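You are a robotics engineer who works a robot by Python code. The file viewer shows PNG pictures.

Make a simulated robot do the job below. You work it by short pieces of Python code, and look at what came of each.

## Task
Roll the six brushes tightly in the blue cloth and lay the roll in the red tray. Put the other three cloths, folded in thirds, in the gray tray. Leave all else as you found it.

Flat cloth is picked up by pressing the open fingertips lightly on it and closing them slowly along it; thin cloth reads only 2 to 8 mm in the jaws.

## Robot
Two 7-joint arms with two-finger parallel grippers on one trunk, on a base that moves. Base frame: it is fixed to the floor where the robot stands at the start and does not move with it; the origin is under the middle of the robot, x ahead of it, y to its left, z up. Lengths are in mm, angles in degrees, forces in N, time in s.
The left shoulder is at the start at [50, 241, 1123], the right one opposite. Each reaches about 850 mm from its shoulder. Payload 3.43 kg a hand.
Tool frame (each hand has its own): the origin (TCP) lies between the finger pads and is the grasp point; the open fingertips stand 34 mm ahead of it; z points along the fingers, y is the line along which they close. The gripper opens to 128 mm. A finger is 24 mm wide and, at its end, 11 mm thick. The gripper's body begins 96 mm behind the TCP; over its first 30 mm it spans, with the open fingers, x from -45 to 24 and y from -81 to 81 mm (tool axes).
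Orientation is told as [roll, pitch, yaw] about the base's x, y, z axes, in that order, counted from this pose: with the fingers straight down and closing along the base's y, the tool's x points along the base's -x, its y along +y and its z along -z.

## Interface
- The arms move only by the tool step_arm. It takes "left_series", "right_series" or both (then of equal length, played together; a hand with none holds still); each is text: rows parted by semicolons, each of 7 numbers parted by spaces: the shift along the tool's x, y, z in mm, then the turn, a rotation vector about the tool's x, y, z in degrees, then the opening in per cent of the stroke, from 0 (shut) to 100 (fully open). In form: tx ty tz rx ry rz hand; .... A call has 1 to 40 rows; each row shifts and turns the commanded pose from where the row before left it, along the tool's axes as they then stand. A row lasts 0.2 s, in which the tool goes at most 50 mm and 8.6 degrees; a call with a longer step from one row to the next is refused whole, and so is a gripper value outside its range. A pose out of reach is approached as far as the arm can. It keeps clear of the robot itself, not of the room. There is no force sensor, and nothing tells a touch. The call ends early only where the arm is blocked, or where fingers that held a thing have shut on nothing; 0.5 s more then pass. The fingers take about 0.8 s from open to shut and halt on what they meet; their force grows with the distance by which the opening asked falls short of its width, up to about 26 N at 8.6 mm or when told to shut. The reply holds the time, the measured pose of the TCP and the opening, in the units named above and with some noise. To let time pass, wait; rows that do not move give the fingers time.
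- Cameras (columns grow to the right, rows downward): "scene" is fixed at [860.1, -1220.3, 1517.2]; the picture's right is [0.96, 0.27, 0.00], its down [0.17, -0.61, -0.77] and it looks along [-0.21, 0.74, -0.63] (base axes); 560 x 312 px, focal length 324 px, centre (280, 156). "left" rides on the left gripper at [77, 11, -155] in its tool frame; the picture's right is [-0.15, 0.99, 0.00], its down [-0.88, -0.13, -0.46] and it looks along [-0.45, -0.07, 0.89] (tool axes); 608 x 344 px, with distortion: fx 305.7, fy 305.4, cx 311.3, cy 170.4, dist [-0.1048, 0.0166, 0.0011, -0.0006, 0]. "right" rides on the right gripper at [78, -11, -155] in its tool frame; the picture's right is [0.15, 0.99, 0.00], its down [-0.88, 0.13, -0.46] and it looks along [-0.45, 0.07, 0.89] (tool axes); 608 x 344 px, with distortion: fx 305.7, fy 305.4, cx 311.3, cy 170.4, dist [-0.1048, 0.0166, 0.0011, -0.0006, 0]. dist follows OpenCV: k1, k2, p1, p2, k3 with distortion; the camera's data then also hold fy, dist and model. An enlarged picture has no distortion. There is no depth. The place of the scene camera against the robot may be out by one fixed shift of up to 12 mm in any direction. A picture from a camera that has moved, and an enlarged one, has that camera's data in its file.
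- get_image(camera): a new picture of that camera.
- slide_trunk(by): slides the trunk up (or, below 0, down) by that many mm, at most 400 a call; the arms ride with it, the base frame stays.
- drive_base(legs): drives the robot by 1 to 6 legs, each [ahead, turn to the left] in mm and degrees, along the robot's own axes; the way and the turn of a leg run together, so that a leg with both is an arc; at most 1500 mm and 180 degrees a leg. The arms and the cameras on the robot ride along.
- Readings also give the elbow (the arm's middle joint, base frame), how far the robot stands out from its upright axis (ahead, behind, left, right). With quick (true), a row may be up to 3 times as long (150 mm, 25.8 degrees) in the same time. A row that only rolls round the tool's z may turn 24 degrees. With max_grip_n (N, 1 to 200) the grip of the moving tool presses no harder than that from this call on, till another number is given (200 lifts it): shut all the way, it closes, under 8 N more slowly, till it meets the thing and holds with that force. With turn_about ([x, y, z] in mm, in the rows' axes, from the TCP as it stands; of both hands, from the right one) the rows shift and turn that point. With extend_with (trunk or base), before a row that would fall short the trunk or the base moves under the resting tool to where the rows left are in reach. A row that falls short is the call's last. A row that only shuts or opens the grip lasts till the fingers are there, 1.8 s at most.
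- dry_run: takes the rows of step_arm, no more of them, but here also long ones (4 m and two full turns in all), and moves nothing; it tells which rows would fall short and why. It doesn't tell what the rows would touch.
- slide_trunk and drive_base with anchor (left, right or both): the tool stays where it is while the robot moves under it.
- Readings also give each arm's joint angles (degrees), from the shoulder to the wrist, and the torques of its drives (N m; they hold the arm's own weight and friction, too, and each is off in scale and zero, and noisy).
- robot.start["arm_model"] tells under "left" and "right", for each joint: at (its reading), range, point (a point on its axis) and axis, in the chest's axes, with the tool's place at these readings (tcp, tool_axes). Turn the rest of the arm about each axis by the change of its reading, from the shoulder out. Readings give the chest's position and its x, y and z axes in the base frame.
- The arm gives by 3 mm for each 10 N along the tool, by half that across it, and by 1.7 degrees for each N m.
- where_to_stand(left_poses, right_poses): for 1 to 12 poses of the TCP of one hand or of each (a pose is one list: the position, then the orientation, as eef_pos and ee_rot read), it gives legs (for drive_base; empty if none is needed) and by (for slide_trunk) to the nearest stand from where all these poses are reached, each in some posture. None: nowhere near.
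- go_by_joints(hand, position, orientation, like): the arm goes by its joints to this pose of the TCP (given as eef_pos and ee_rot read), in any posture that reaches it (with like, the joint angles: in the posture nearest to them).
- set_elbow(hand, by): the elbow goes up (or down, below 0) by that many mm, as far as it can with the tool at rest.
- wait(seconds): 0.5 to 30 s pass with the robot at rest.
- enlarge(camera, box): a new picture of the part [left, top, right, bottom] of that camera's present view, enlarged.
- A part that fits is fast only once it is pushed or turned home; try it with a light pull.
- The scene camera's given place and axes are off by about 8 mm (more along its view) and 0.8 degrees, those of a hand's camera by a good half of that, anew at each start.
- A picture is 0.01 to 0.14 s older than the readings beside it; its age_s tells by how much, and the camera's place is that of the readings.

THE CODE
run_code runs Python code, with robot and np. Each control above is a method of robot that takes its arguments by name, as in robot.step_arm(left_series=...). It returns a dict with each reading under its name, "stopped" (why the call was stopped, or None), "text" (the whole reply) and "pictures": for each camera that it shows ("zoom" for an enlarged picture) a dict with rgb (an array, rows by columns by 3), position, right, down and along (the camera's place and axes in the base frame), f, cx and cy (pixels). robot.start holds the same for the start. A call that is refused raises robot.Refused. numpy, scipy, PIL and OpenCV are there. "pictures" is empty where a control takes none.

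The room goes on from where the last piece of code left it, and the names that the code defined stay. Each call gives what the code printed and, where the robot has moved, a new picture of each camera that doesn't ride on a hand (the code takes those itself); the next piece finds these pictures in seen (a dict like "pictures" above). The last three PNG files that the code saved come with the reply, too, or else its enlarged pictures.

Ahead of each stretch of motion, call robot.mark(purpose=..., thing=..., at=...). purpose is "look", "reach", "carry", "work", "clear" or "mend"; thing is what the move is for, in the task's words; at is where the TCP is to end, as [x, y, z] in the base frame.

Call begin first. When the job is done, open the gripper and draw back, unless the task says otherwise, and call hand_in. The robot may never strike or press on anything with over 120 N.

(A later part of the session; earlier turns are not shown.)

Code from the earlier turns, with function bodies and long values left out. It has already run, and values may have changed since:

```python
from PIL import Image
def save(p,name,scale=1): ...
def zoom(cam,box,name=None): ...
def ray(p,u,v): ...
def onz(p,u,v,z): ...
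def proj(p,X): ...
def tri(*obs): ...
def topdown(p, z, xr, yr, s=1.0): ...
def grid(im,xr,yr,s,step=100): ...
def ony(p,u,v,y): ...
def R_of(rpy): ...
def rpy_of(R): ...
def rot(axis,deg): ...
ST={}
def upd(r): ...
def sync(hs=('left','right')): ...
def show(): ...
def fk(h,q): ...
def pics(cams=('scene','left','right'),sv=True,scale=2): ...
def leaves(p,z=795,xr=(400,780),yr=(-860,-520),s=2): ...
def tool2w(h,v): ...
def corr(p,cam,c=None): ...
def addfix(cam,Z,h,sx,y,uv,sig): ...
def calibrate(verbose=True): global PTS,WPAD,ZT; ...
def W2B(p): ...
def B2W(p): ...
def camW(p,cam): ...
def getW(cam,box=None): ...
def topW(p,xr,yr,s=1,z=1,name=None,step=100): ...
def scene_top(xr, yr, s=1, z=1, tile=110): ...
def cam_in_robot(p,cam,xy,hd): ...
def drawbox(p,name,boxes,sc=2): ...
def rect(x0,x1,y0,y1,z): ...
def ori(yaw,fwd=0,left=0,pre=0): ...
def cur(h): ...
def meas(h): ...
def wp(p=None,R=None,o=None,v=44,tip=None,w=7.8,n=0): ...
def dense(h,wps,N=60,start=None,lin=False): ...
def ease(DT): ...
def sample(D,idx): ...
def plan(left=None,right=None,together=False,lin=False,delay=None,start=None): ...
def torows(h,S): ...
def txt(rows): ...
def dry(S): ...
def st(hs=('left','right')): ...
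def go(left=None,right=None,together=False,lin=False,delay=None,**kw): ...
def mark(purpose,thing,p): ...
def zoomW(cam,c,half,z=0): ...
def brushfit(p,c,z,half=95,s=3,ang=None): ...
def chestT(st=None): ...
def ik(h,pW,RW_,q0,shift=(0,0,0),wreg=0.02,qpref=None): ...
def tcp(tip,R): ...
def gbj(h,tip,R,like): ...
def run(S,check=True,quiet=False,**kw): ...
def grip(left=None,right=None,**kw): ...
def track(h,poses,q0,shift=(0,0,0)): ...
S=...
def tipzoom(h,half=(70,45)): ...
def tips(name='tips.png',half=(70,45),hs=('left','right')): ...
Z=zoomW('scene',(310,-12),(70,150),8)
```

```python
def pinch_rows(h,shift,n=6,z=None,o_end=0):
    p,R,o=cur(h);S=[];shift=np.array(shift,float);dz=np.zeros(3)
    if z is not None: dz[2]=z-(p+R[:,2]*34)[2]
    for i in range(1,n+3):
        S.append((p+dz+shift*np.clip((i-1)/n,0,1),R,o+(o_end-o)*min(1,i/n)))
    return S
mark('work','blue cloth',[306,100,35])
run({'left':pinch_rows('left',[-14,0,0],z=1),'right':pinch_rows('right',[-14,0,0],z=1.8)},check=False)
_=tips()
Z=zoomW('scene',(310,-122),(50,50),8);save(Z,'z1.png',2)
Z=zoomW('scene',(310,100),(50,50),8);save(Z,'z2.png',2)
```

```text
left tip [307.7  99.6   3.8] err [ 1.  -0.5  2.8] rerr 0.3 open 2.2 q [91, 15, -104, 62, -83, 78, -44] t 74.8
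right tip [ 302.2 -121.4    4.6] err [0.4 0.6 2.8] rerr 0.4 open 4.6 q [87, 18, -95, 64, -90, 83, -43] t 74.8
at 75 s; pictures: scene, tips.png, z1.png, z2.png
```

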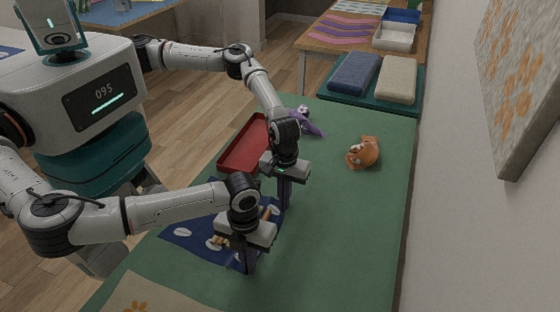

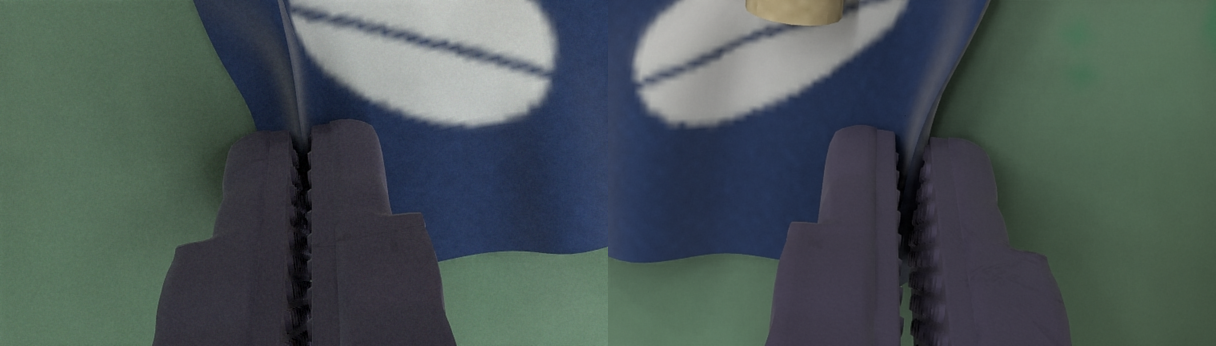

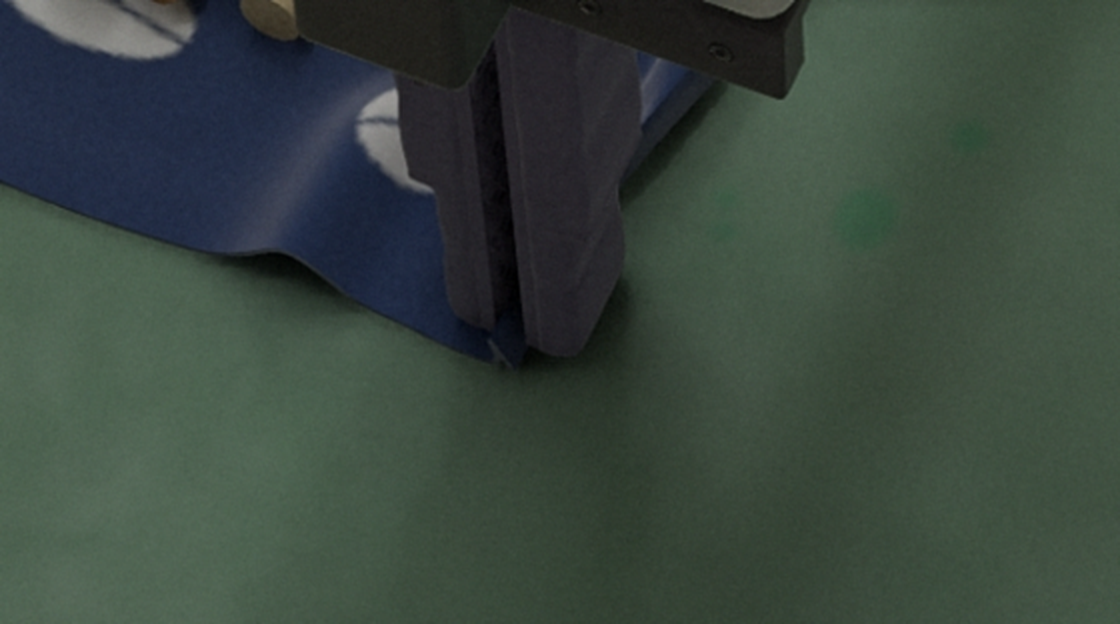

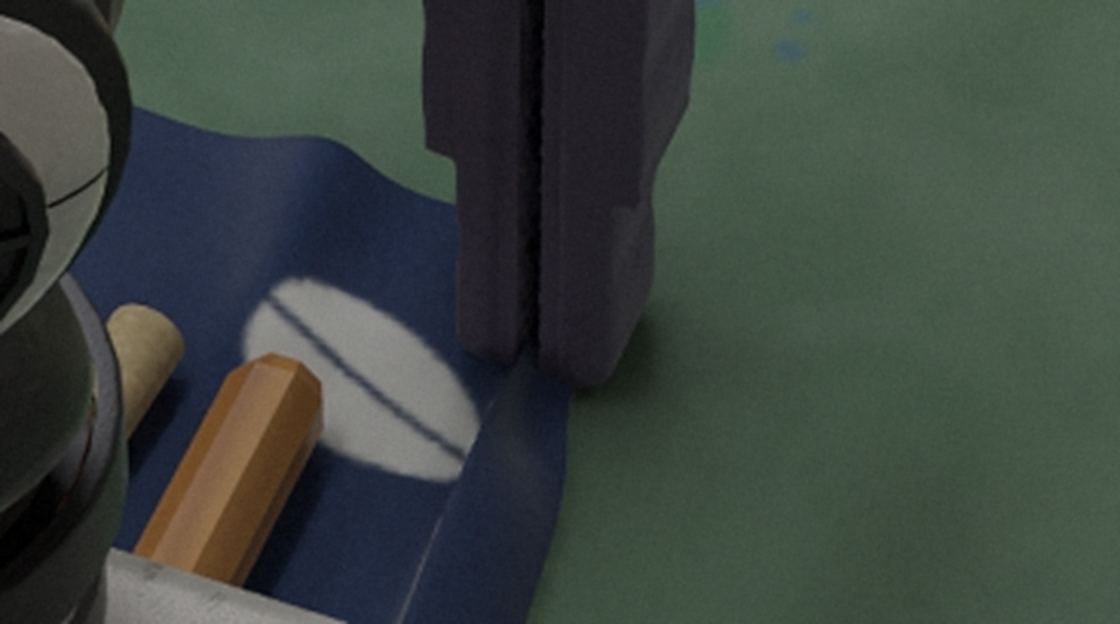

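```python
def both(pts,bl=100,br=-122,dl=0,dr=-4,lean=0,v=18):
    L=[wp(tip=[a+dl,bl,z],R=ori(90,fwd=f,left=-lean),v=v) for a,z,f in pts]
    Rr=[wp(tip=[a+dr,br,z],R=ori(-90,fwd=f,left=lean),v=v) for a,z,f in pts]
    return plan(L,Rr,together=True)
mark('work','blue cloth',[228,100,104])
run(both([(298,18,3),(270,45,12),(240,72,20)],v=14))
pl=getW('left');pr=getW('right');Image.fromarray(np.hstack([pl['rgb'],pr['rgb']]).astype(np.uint8)).save('hands.png')
Z=zoomW('scene',(220,-12),(120,150),8);save(Z,'z1.png',2)
```

```text
left tip [240.1 100.   71.7] err [ 0.2  0.1 -0.2] rerr 0.3 open 2.2 q [103, 32, -106, 108, -102, 73, -10] t 77.2
right tip [ 236.5 -121.9   72. ] err [0.6 0.1 0.1] rerr 0.2 open 2.2 q [95, 34, -96, 110, -107, 81, -13] t 77.2
at 77 s; pictures: scene, hands.png, z1.png
```

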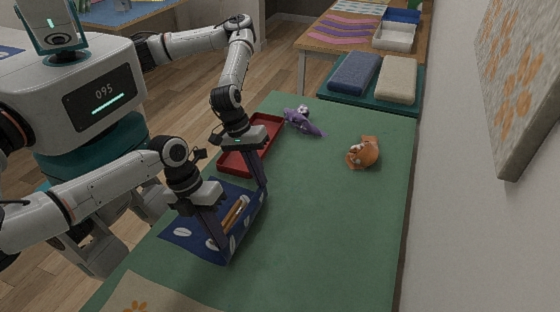

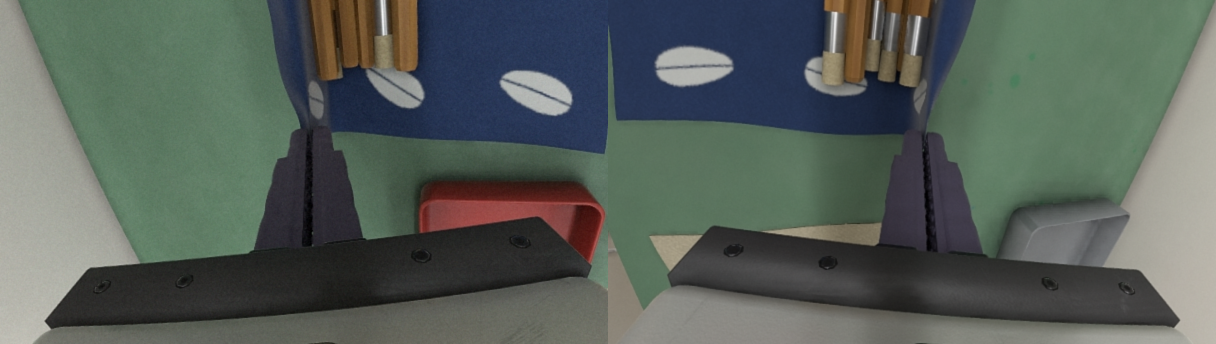

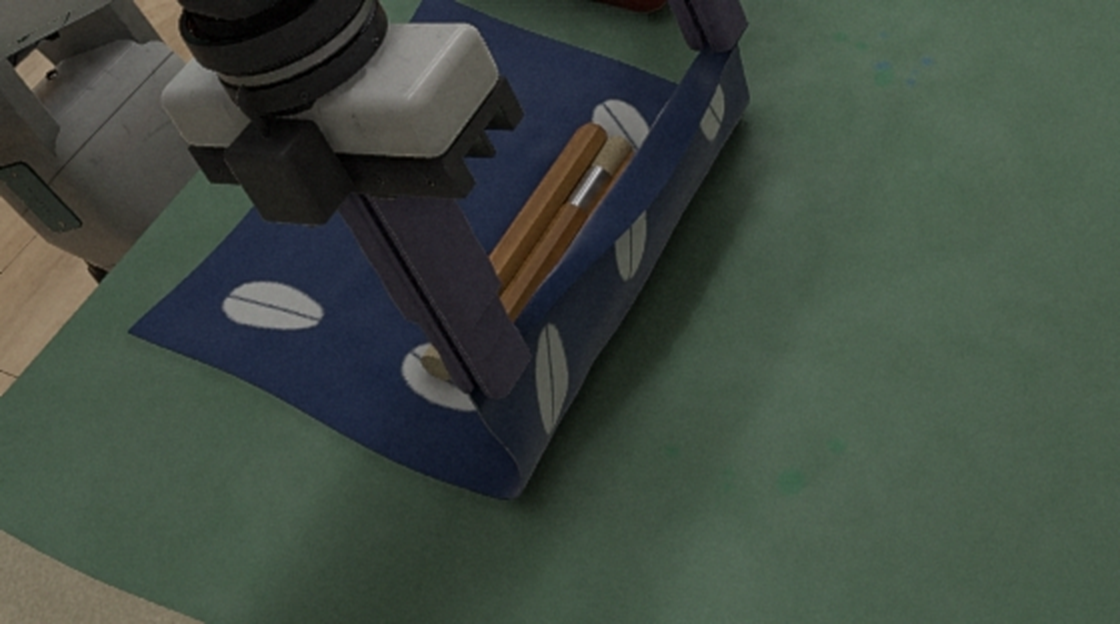

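```python
def hands(name='hands.png',boxl=None,boxr=None):
    a=getW('left',boxl);b=getW('right',boxr);Image.fromarray(np.hstack([a['rgb'],b['rgb']]).astype(np.uint8)).save(name);return a,b
a,b=hands('z2.png',[250,0,450,113],[190,0,390,113])
A=topW(a,(130,280),(20,140),4,8,step=10);Bq=topW(b,(130,280),(-160,-40),4,8,step=10);Image.fromarray(np.hstack([A,Bq])).save('top.png')
```

```text
at 77 s; pictures: z2.png, top.png
```

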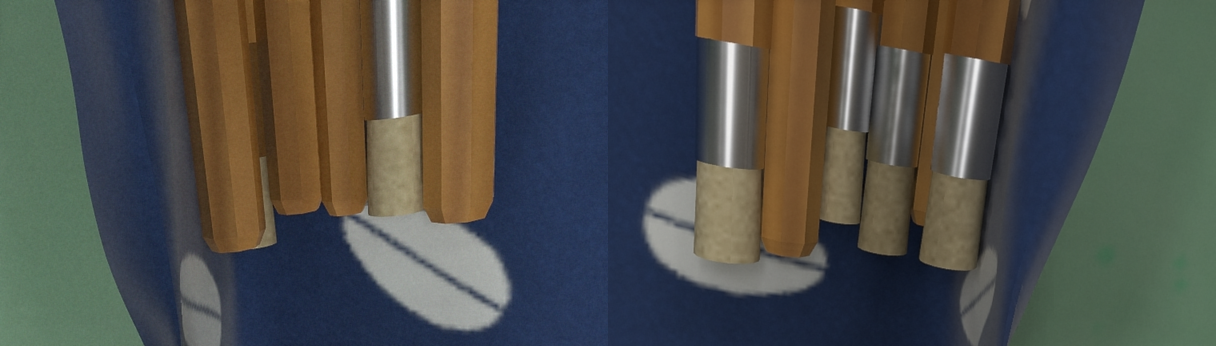

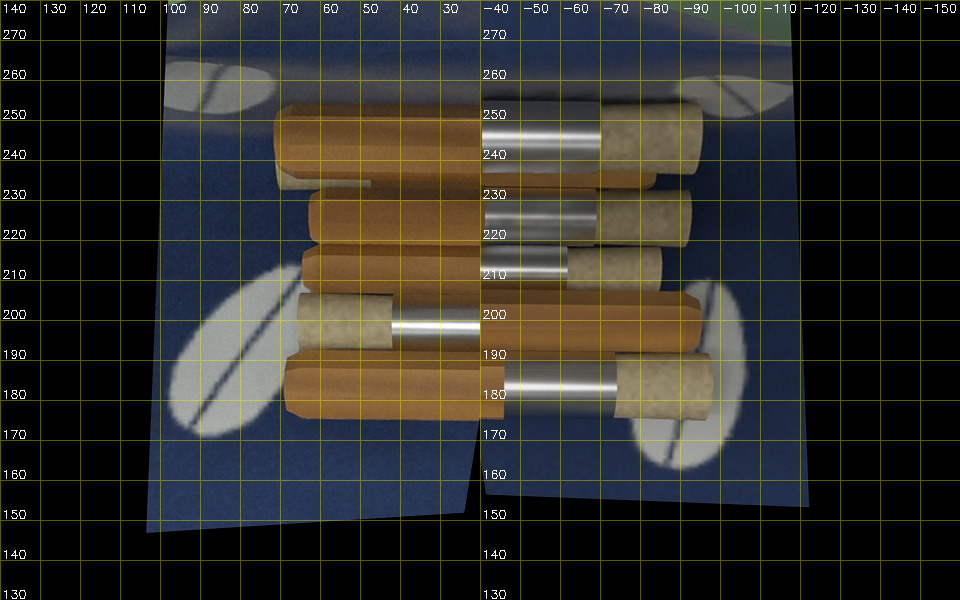

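```python
mark('work','blue cloth',[198,100,126])
run(both([(212,95,25)],v=10))
a,b=hands('z2.png',[250,0,450,113],[190,0,390,113])
A=topW(a,(130,280),(20,140),4,8,step=10);Bq=topW(b,(130,280),(-160,-40),4,8,step=10);Image.fromarray(np.hstack([A,Bq])).save('top.png')
Z=zoomW('scene',(220,-12),(120,150),8);save(Z,'z1.png',2)
```

```text
left tip [212.3 100.1  95.1] err [0.3 0.2 0.1] rerr 0.2 open 2.2 q [108, 34, -107, 119, -106, 75, -1] t 78.8
right tip [ 208.1 -121.9   94.9] err [ 0.3  0.1 -0. ] rerr 0.4 open 2.2 q [97, 36, -96, 120, -110, 84, -5] t 78.8
at 79 s; pictures: scene, z2.png, top.png, z1.png
```

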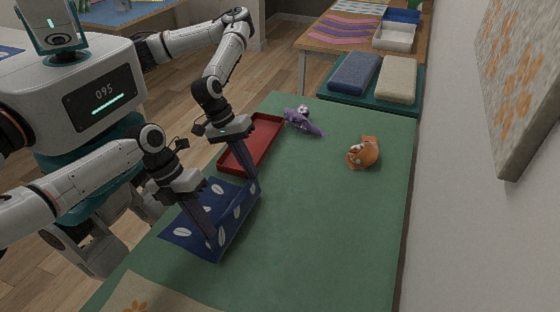

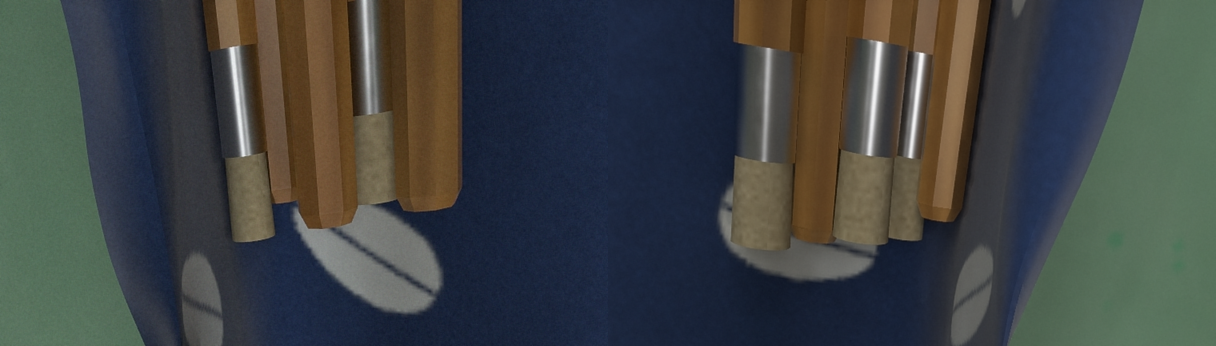

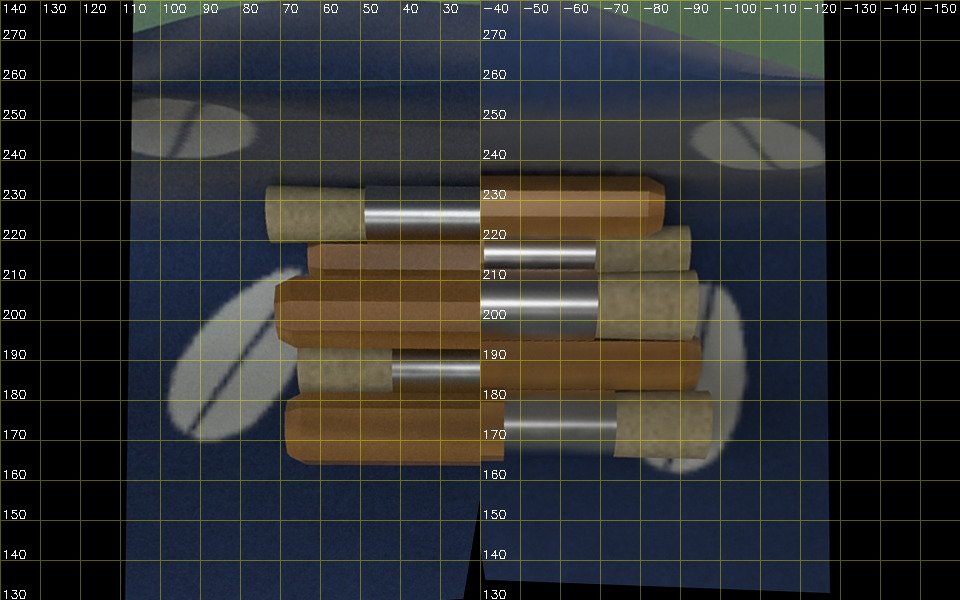

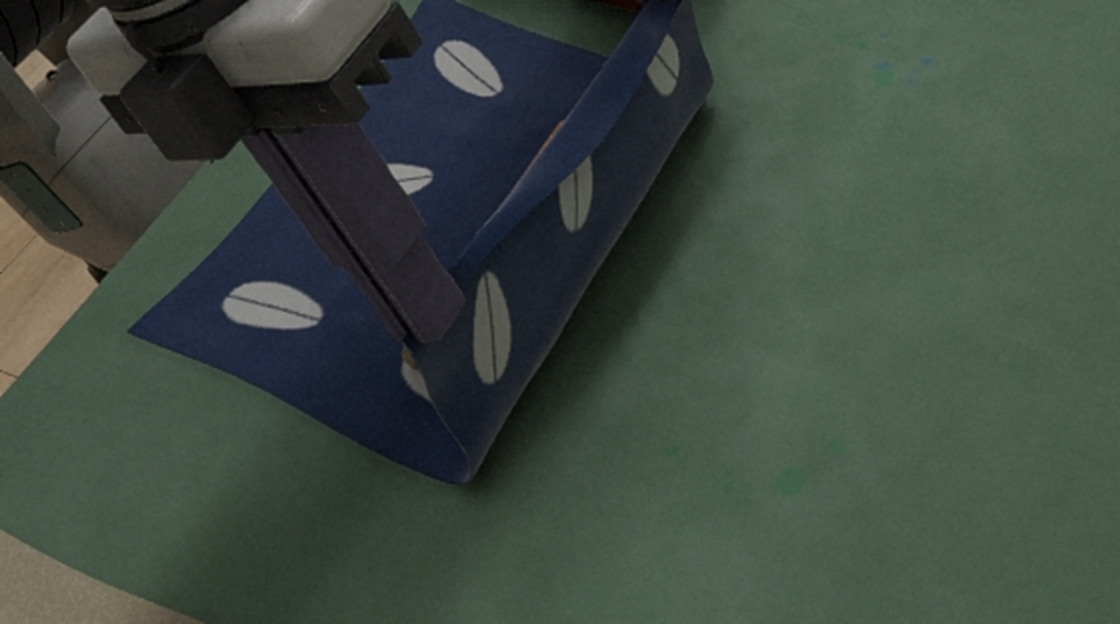

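```python
mark('work','blue cloth',[146,100,50])
run(both([(172,78,25),(151,45,20),(150,17,10)],v=14))
a,b=hands('hands.png')
Z=zoomW('scene',(190,-12),(120,150),8);save(Z,'z1.png',2)
```

```text
left tip [150.7  99.6  17.3] err [ 0.7 -0.2  0.3] rerr 0.3 open 2.2 q [100, 33, -110, 118, -100, 72, -3] t 81.0
right tip [ 146.4 -121.9   17.3] err [ 0.3 -0.1  0.3] rerr 0.4 open 2.2 q [90, 36, -99, 119, -105, 81, -6] t 81.0
at 81 s; pictures: scene, hands.png, z1.png
```

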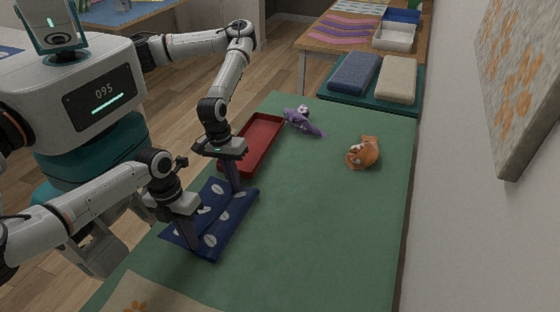

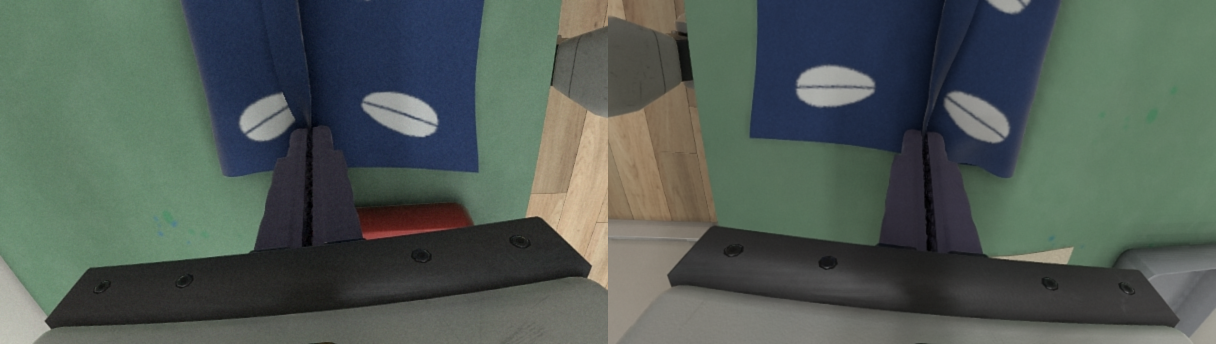

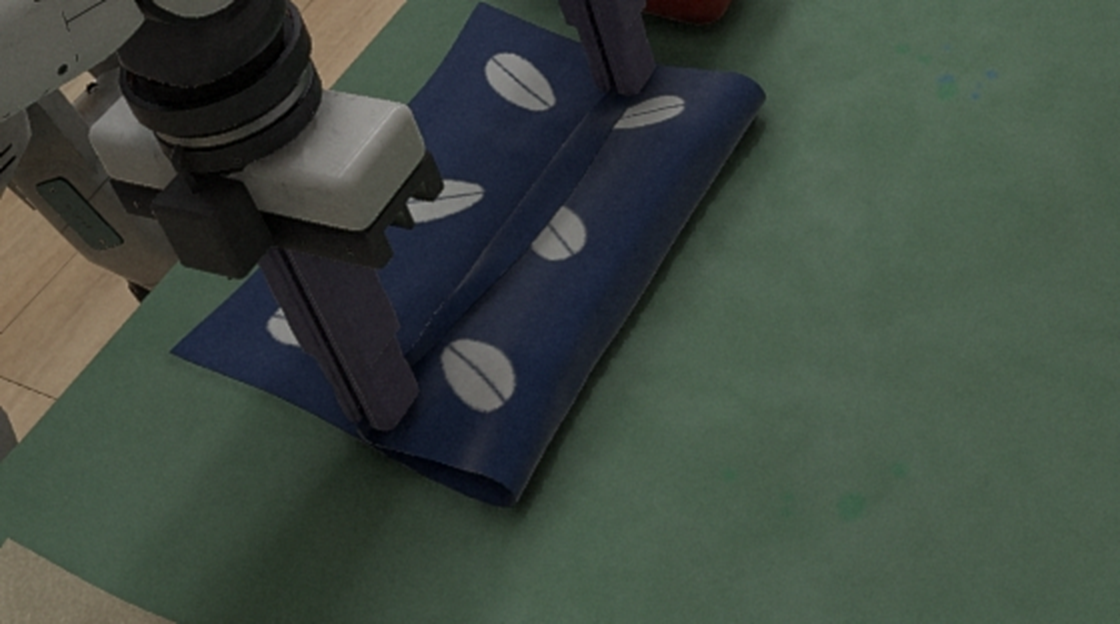

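```python
a,b=hands('z2.png',[170,0,400,130],[220,0,450,130])
Zc=zoomW('scene',(185,-100),(60,60),12);save(Zc,'z1.png',2)
A=topW(a,(20,260),(10,150),3,20,step=20);Bq=topW(b,(20,260),(-170,-30),3,20,step=20);C=topW(Z,(20,260),(-170,150),3,20,step=20);Image.fromarray(np.hstack([A,Bq,C])).save('top.png')
```

```text
at 81 s; pictures: z2.png, z1.png, top.png
```

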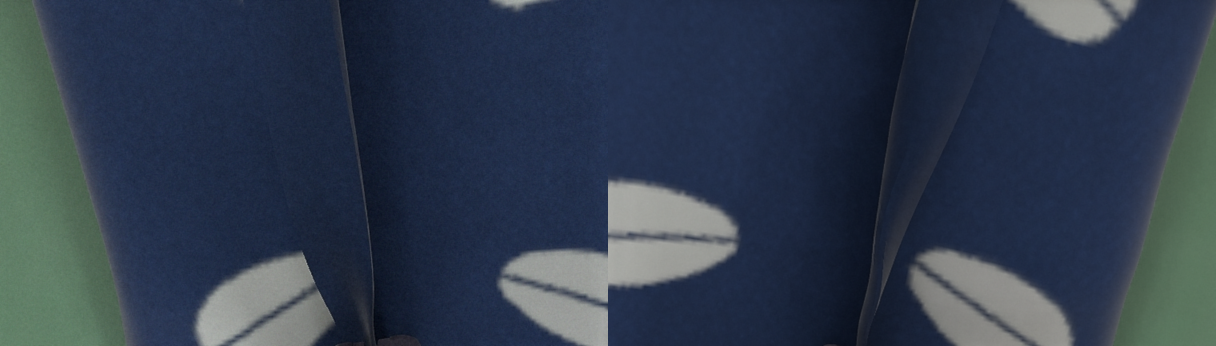

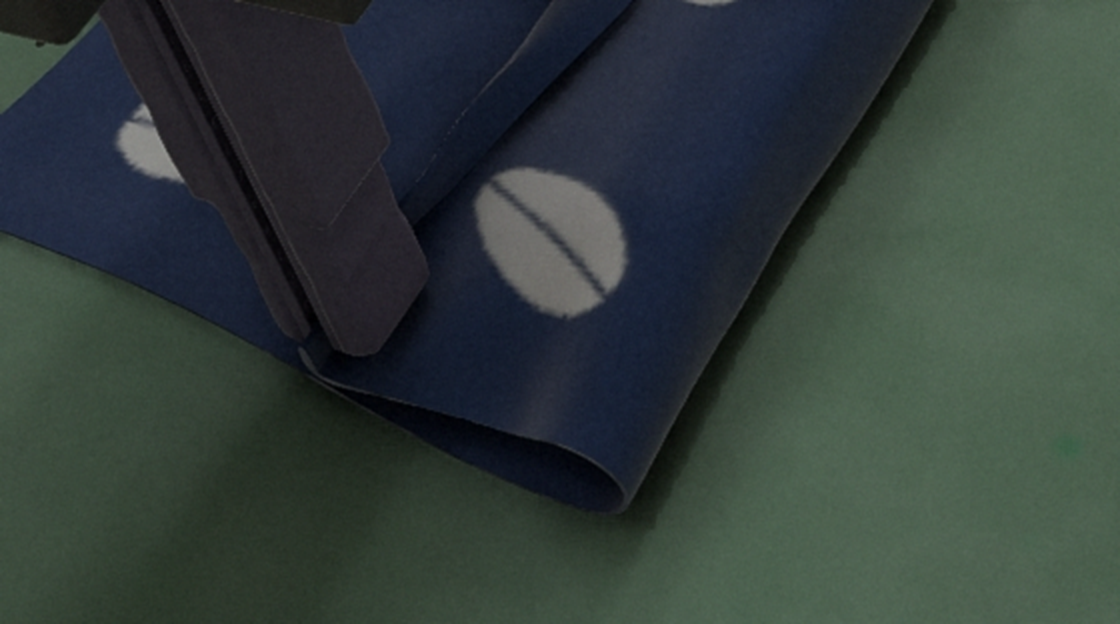

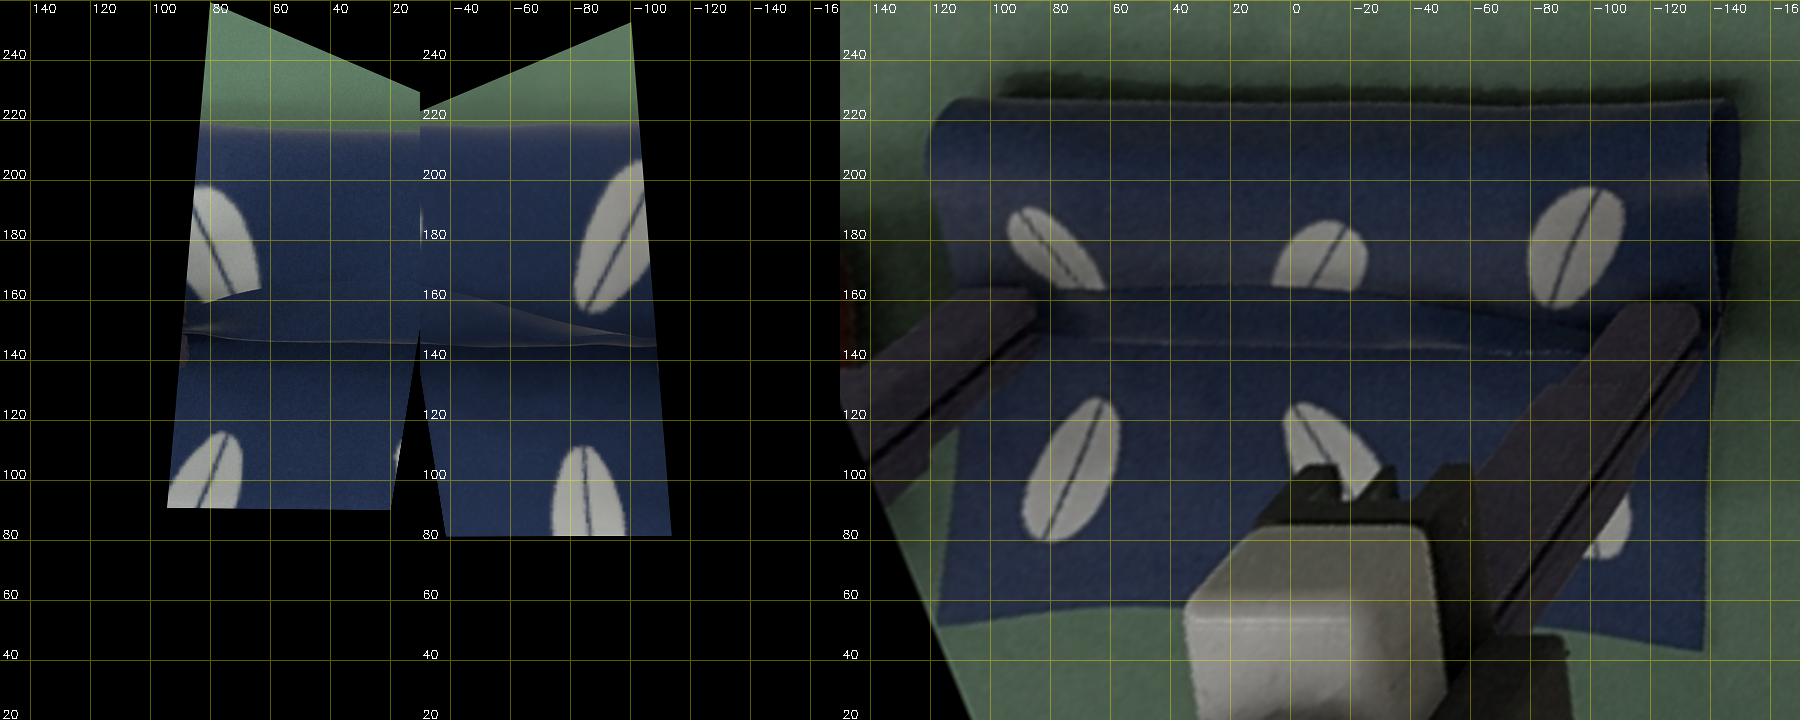

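```python
mark('work','blue cloth',[168,100,42])
run(both([(150,9,2),(168,8,0)],dr=-2,v=8))
a,b=hands('hands.png')
Z=zoomW('scene',(170,-12),(130,150),8);save(Z,'z1.png',2)
A=topW(a,(20,260),(10,150),3,20,step=20);Bq=topW(b,(20,260),(-170,-30),3,20,step=20);C=topW(Z,(20,260),(-170,150),3,20,step=20);Image.fromarray(np.hstack([A,Bq,C])).save('top.png')
```

```text
left tip [168.   99.8   8.2] err [ 0.  -0.2  0.2] rerr 0.1 open 2.2 q [97, 30, -108, 103, -87, 75, -18] t 82.4
right tip [ 165.8 -121.3    8.7] err [-0.3  0.7  0.7] rerr 0.3 open 2.2 q [88, 32, -97, 104, -94, 82, -18] t 82.4
at 82 s; pictures: scene, hands.png, z1.png, top.png
```

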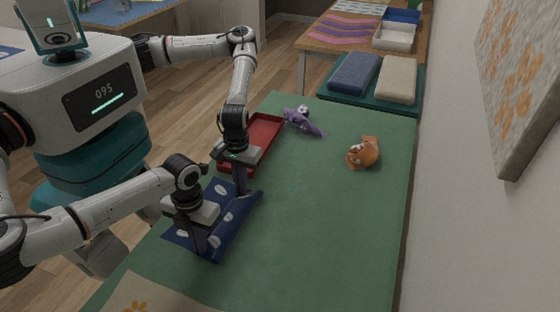

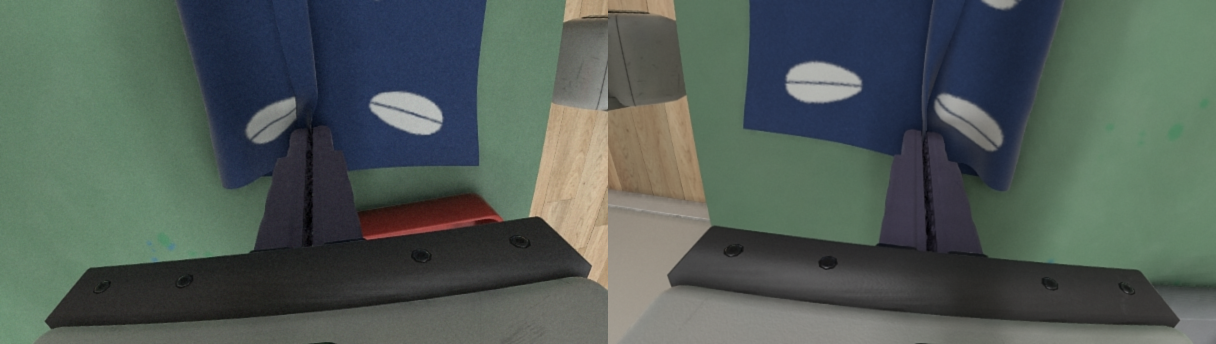

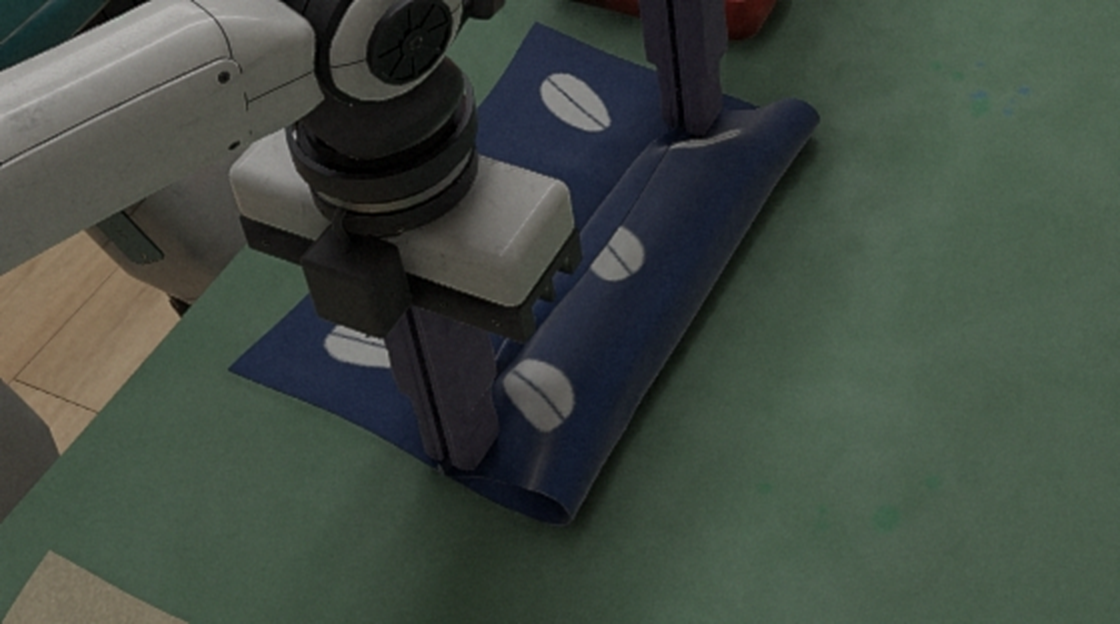

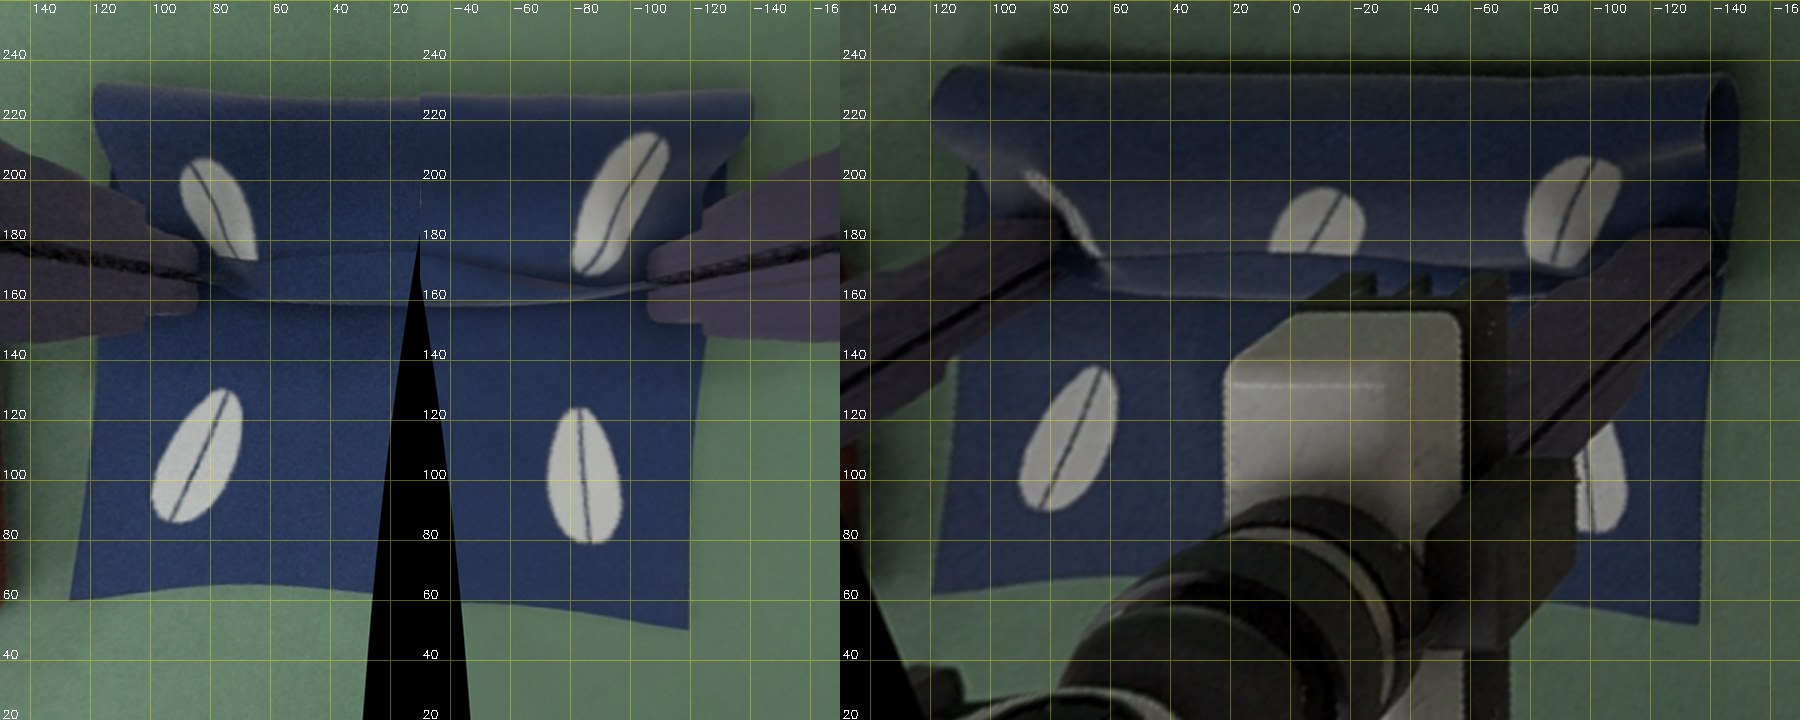

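```python
LEAN=18
def RL(f): return ori(90,fwd=f,left=-LEAN)
def RR_(f): return ori(-90,fwd=f,left=LEAN)
ORI={'left':RL,'right':RR_};BH={'left':38,'right':-62}
mark('reach','blue cloth roll',[194,48,42])
grip(left=13,quiet=True)
S=plan(left=[wp(tip=[166,102,26],o=16,v=14),wp(tip=[186,62,50],R=ori(90,left=-12),o=86,v=25),wp(tip=[193,38,30],R=RL(0),v=20),wp(tip=[193,38,10],v=10)])
if run(S):
    a,b=hands('hands.png')
    Z=zoomW('scene',(170,-12),(130,150),8);save(Z,'z1.png',2)
    A=topW(a,(20,260),(-30,150),3,20,step=20);Bq=topW(b,(20,260),(-170,-30),3,20,step=20);Image.fromarray(np.hstack([A,Bq])).save('top.png')
```

```text
left tip [193.2  37.6   9.6] err [ 0.2 -0.3 -0.4] rerr 0.1 open 85.8 q [91, 32, -102, 98, -83, 62, -26] t 89.7
at 90 s; pictures: scene, hands.png, z1.png, top.png
```

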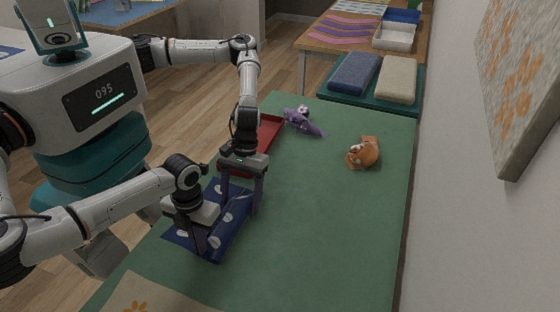

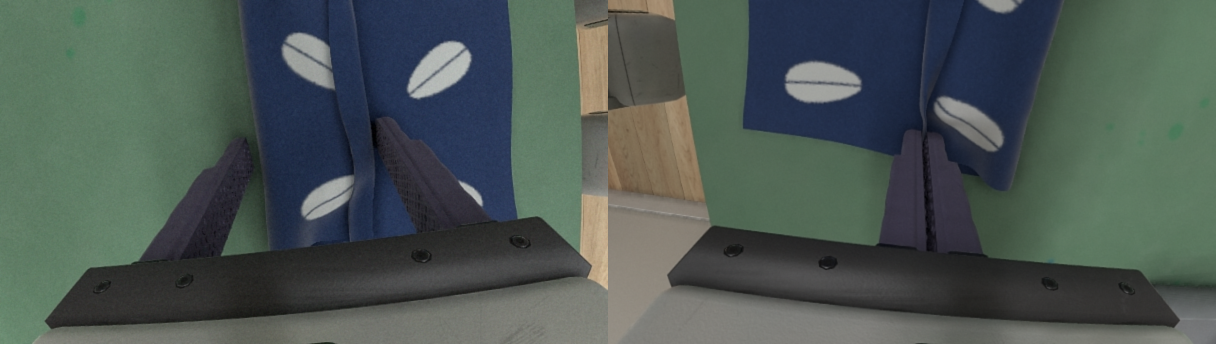

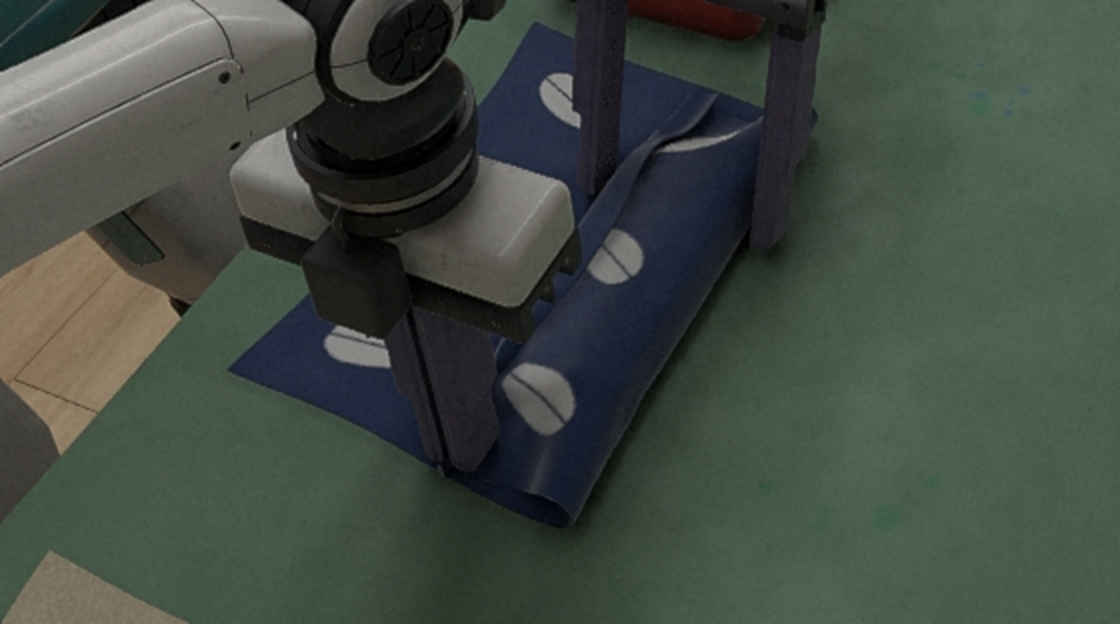

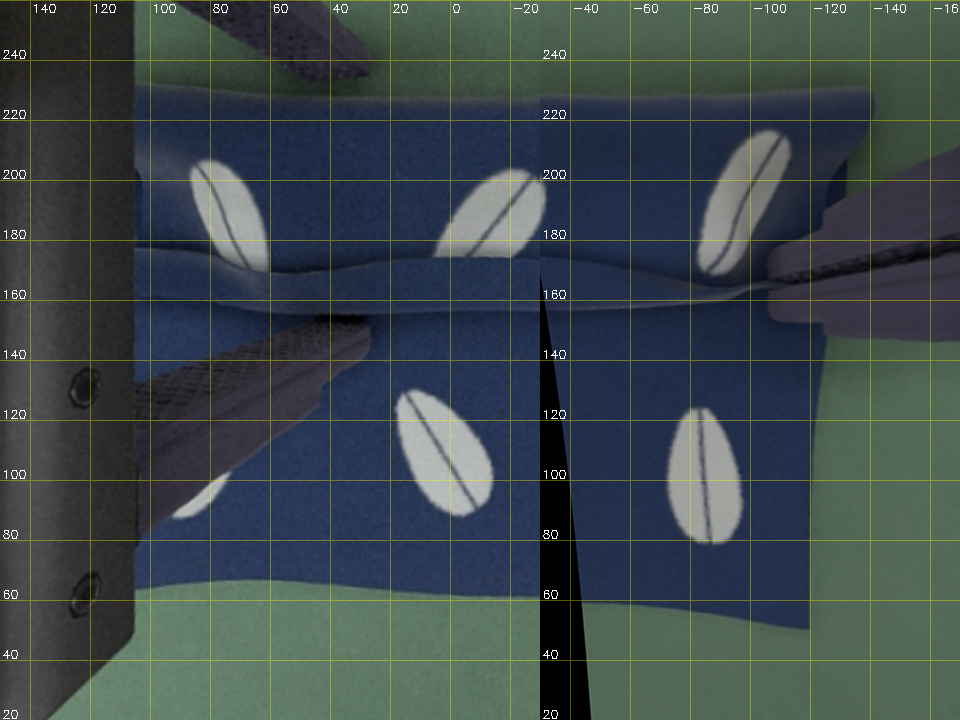

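```python
mark('reach','blue cloth roll',[194,-72,42])
grip(right=13,quiet=True)
S=plan(right=[wp(tip=[164,-124,26],R=ori(-90,left=4),o=16,v=14),wp(tip=[186,-86,50],R=RR_(0),o=86,v=25),wp(tip=[193,-62,30],v=20),wp(tip=[193,-62,10],v=10)])
print(len(S['right']))
if run(S):
    a,b=hands('hands.png')
    Z=zoomW('scene',(170,-12),(130,150),8);save(Z,'z1.png',2)
    A=topW(a,(20,260),(-30,150),3,20,step=20);Bq=topW(b,(20,260),(-170,10),3,20,step=20);Image.fromarray(np.hstack([A,Bq])).save('top.png')
```

```text
9
right tip [193.5 -61.8  10.1] err [0.6 0.4 0.2] rerr 0.4 open 86.1 q [83, 34, -92, 98, -88, 69, -28] t 97.1
at 97 s; pictures: scene, hands.png, z1.png, top.png
```

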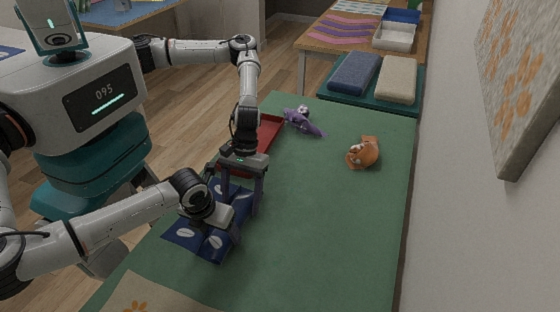

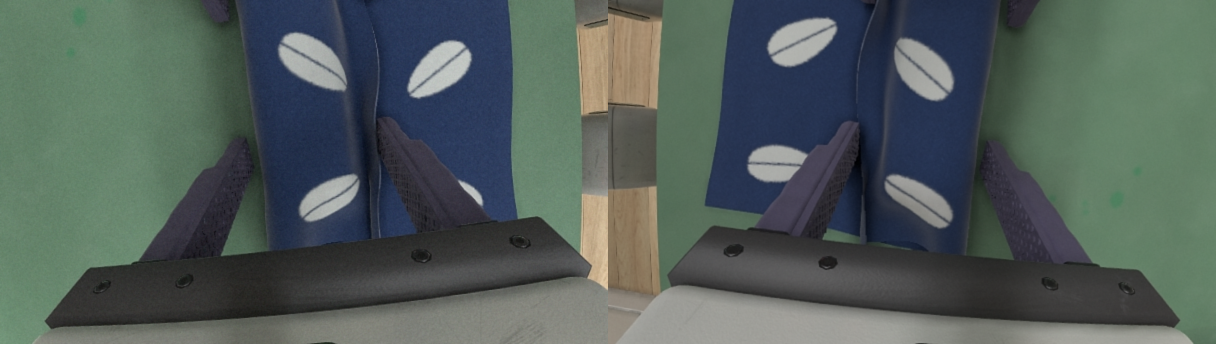

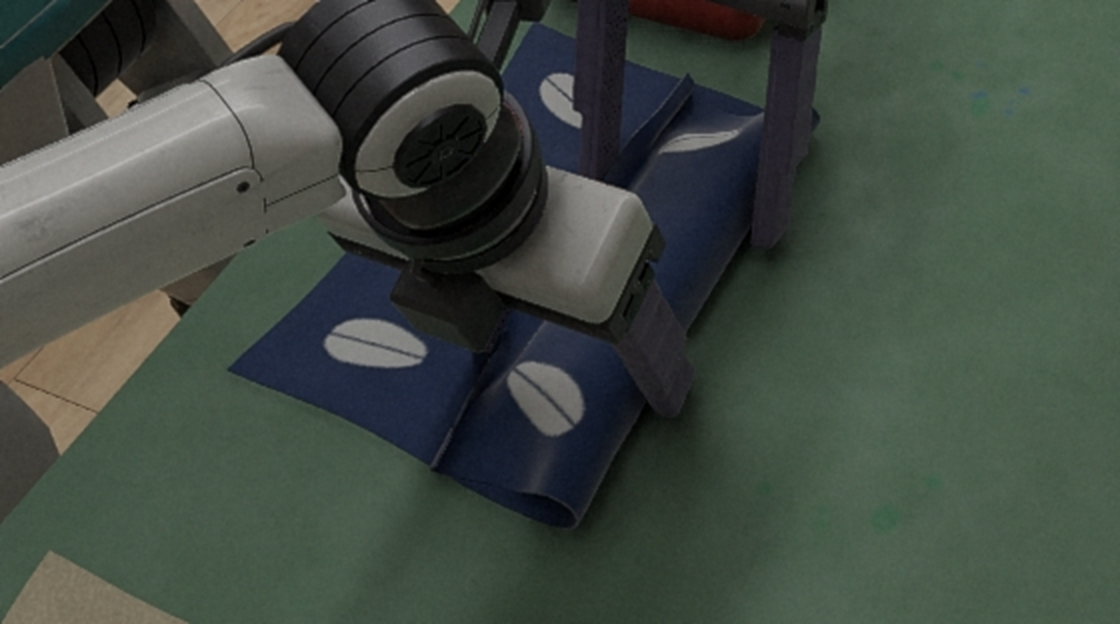

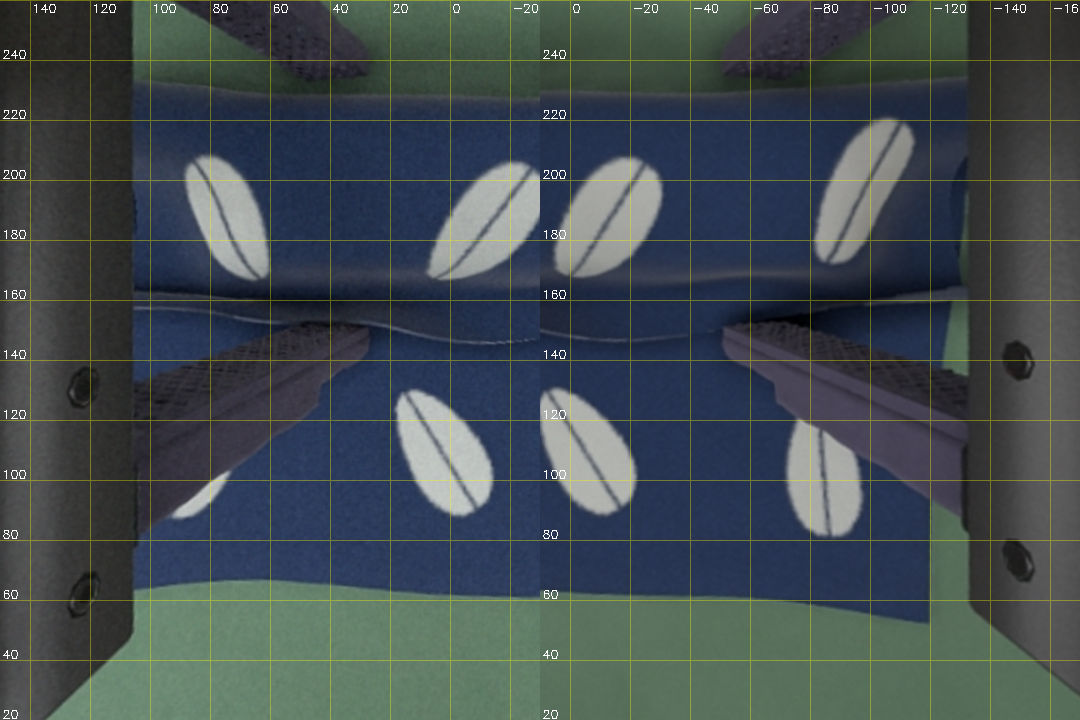

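```python
def squeeze_rows(h,shift,o_end,n=8,lag=2):
    p,R,o=cur(h);S=[]
    for i in range(1,n+lag+1):
        S.append((p+np.array(shift,float)*np.clip((i-lag)/n,0,1),R,o+(o_end-o)*min(1,i/n)))
    return S
mark('work','blue cloth roll',[214,48,42])
run({h:squeeze_rows(h,[22,0,0],40) for h in('left','right')},check=False)
def rollview(c=190):
    a,b=hands('hands.png')
    Z=zoomW('scene',(c,-12),(130,150),8);save(Z,'z1.png',2)
    A=topW(a,(20,280),(-30,150),3,25,step=20);Bq=topW(b,(20,280),(-170,10),3,25,step=20);Image.fromarray(np.hstack([A,Bq])).save('top.png')
    return a,b,Z
a,b,Z=rollview()
```

```text
left tip [214.9  38.2  10.5] err [0.  0.3 0.5] rerr 0.3 open 39.7 q [90, 30, -101, 92, -81, 63, -31] t 104.5
right tip [215.1 -61.6  10.5] err [0.3 0.5 0.6] rerr 0.3 open 40.3 q [83, 32, -92, 92, -87, 70, -31] t 104.5
at 105 s; pictures: scene, hands.png, z1.png, top.png
```

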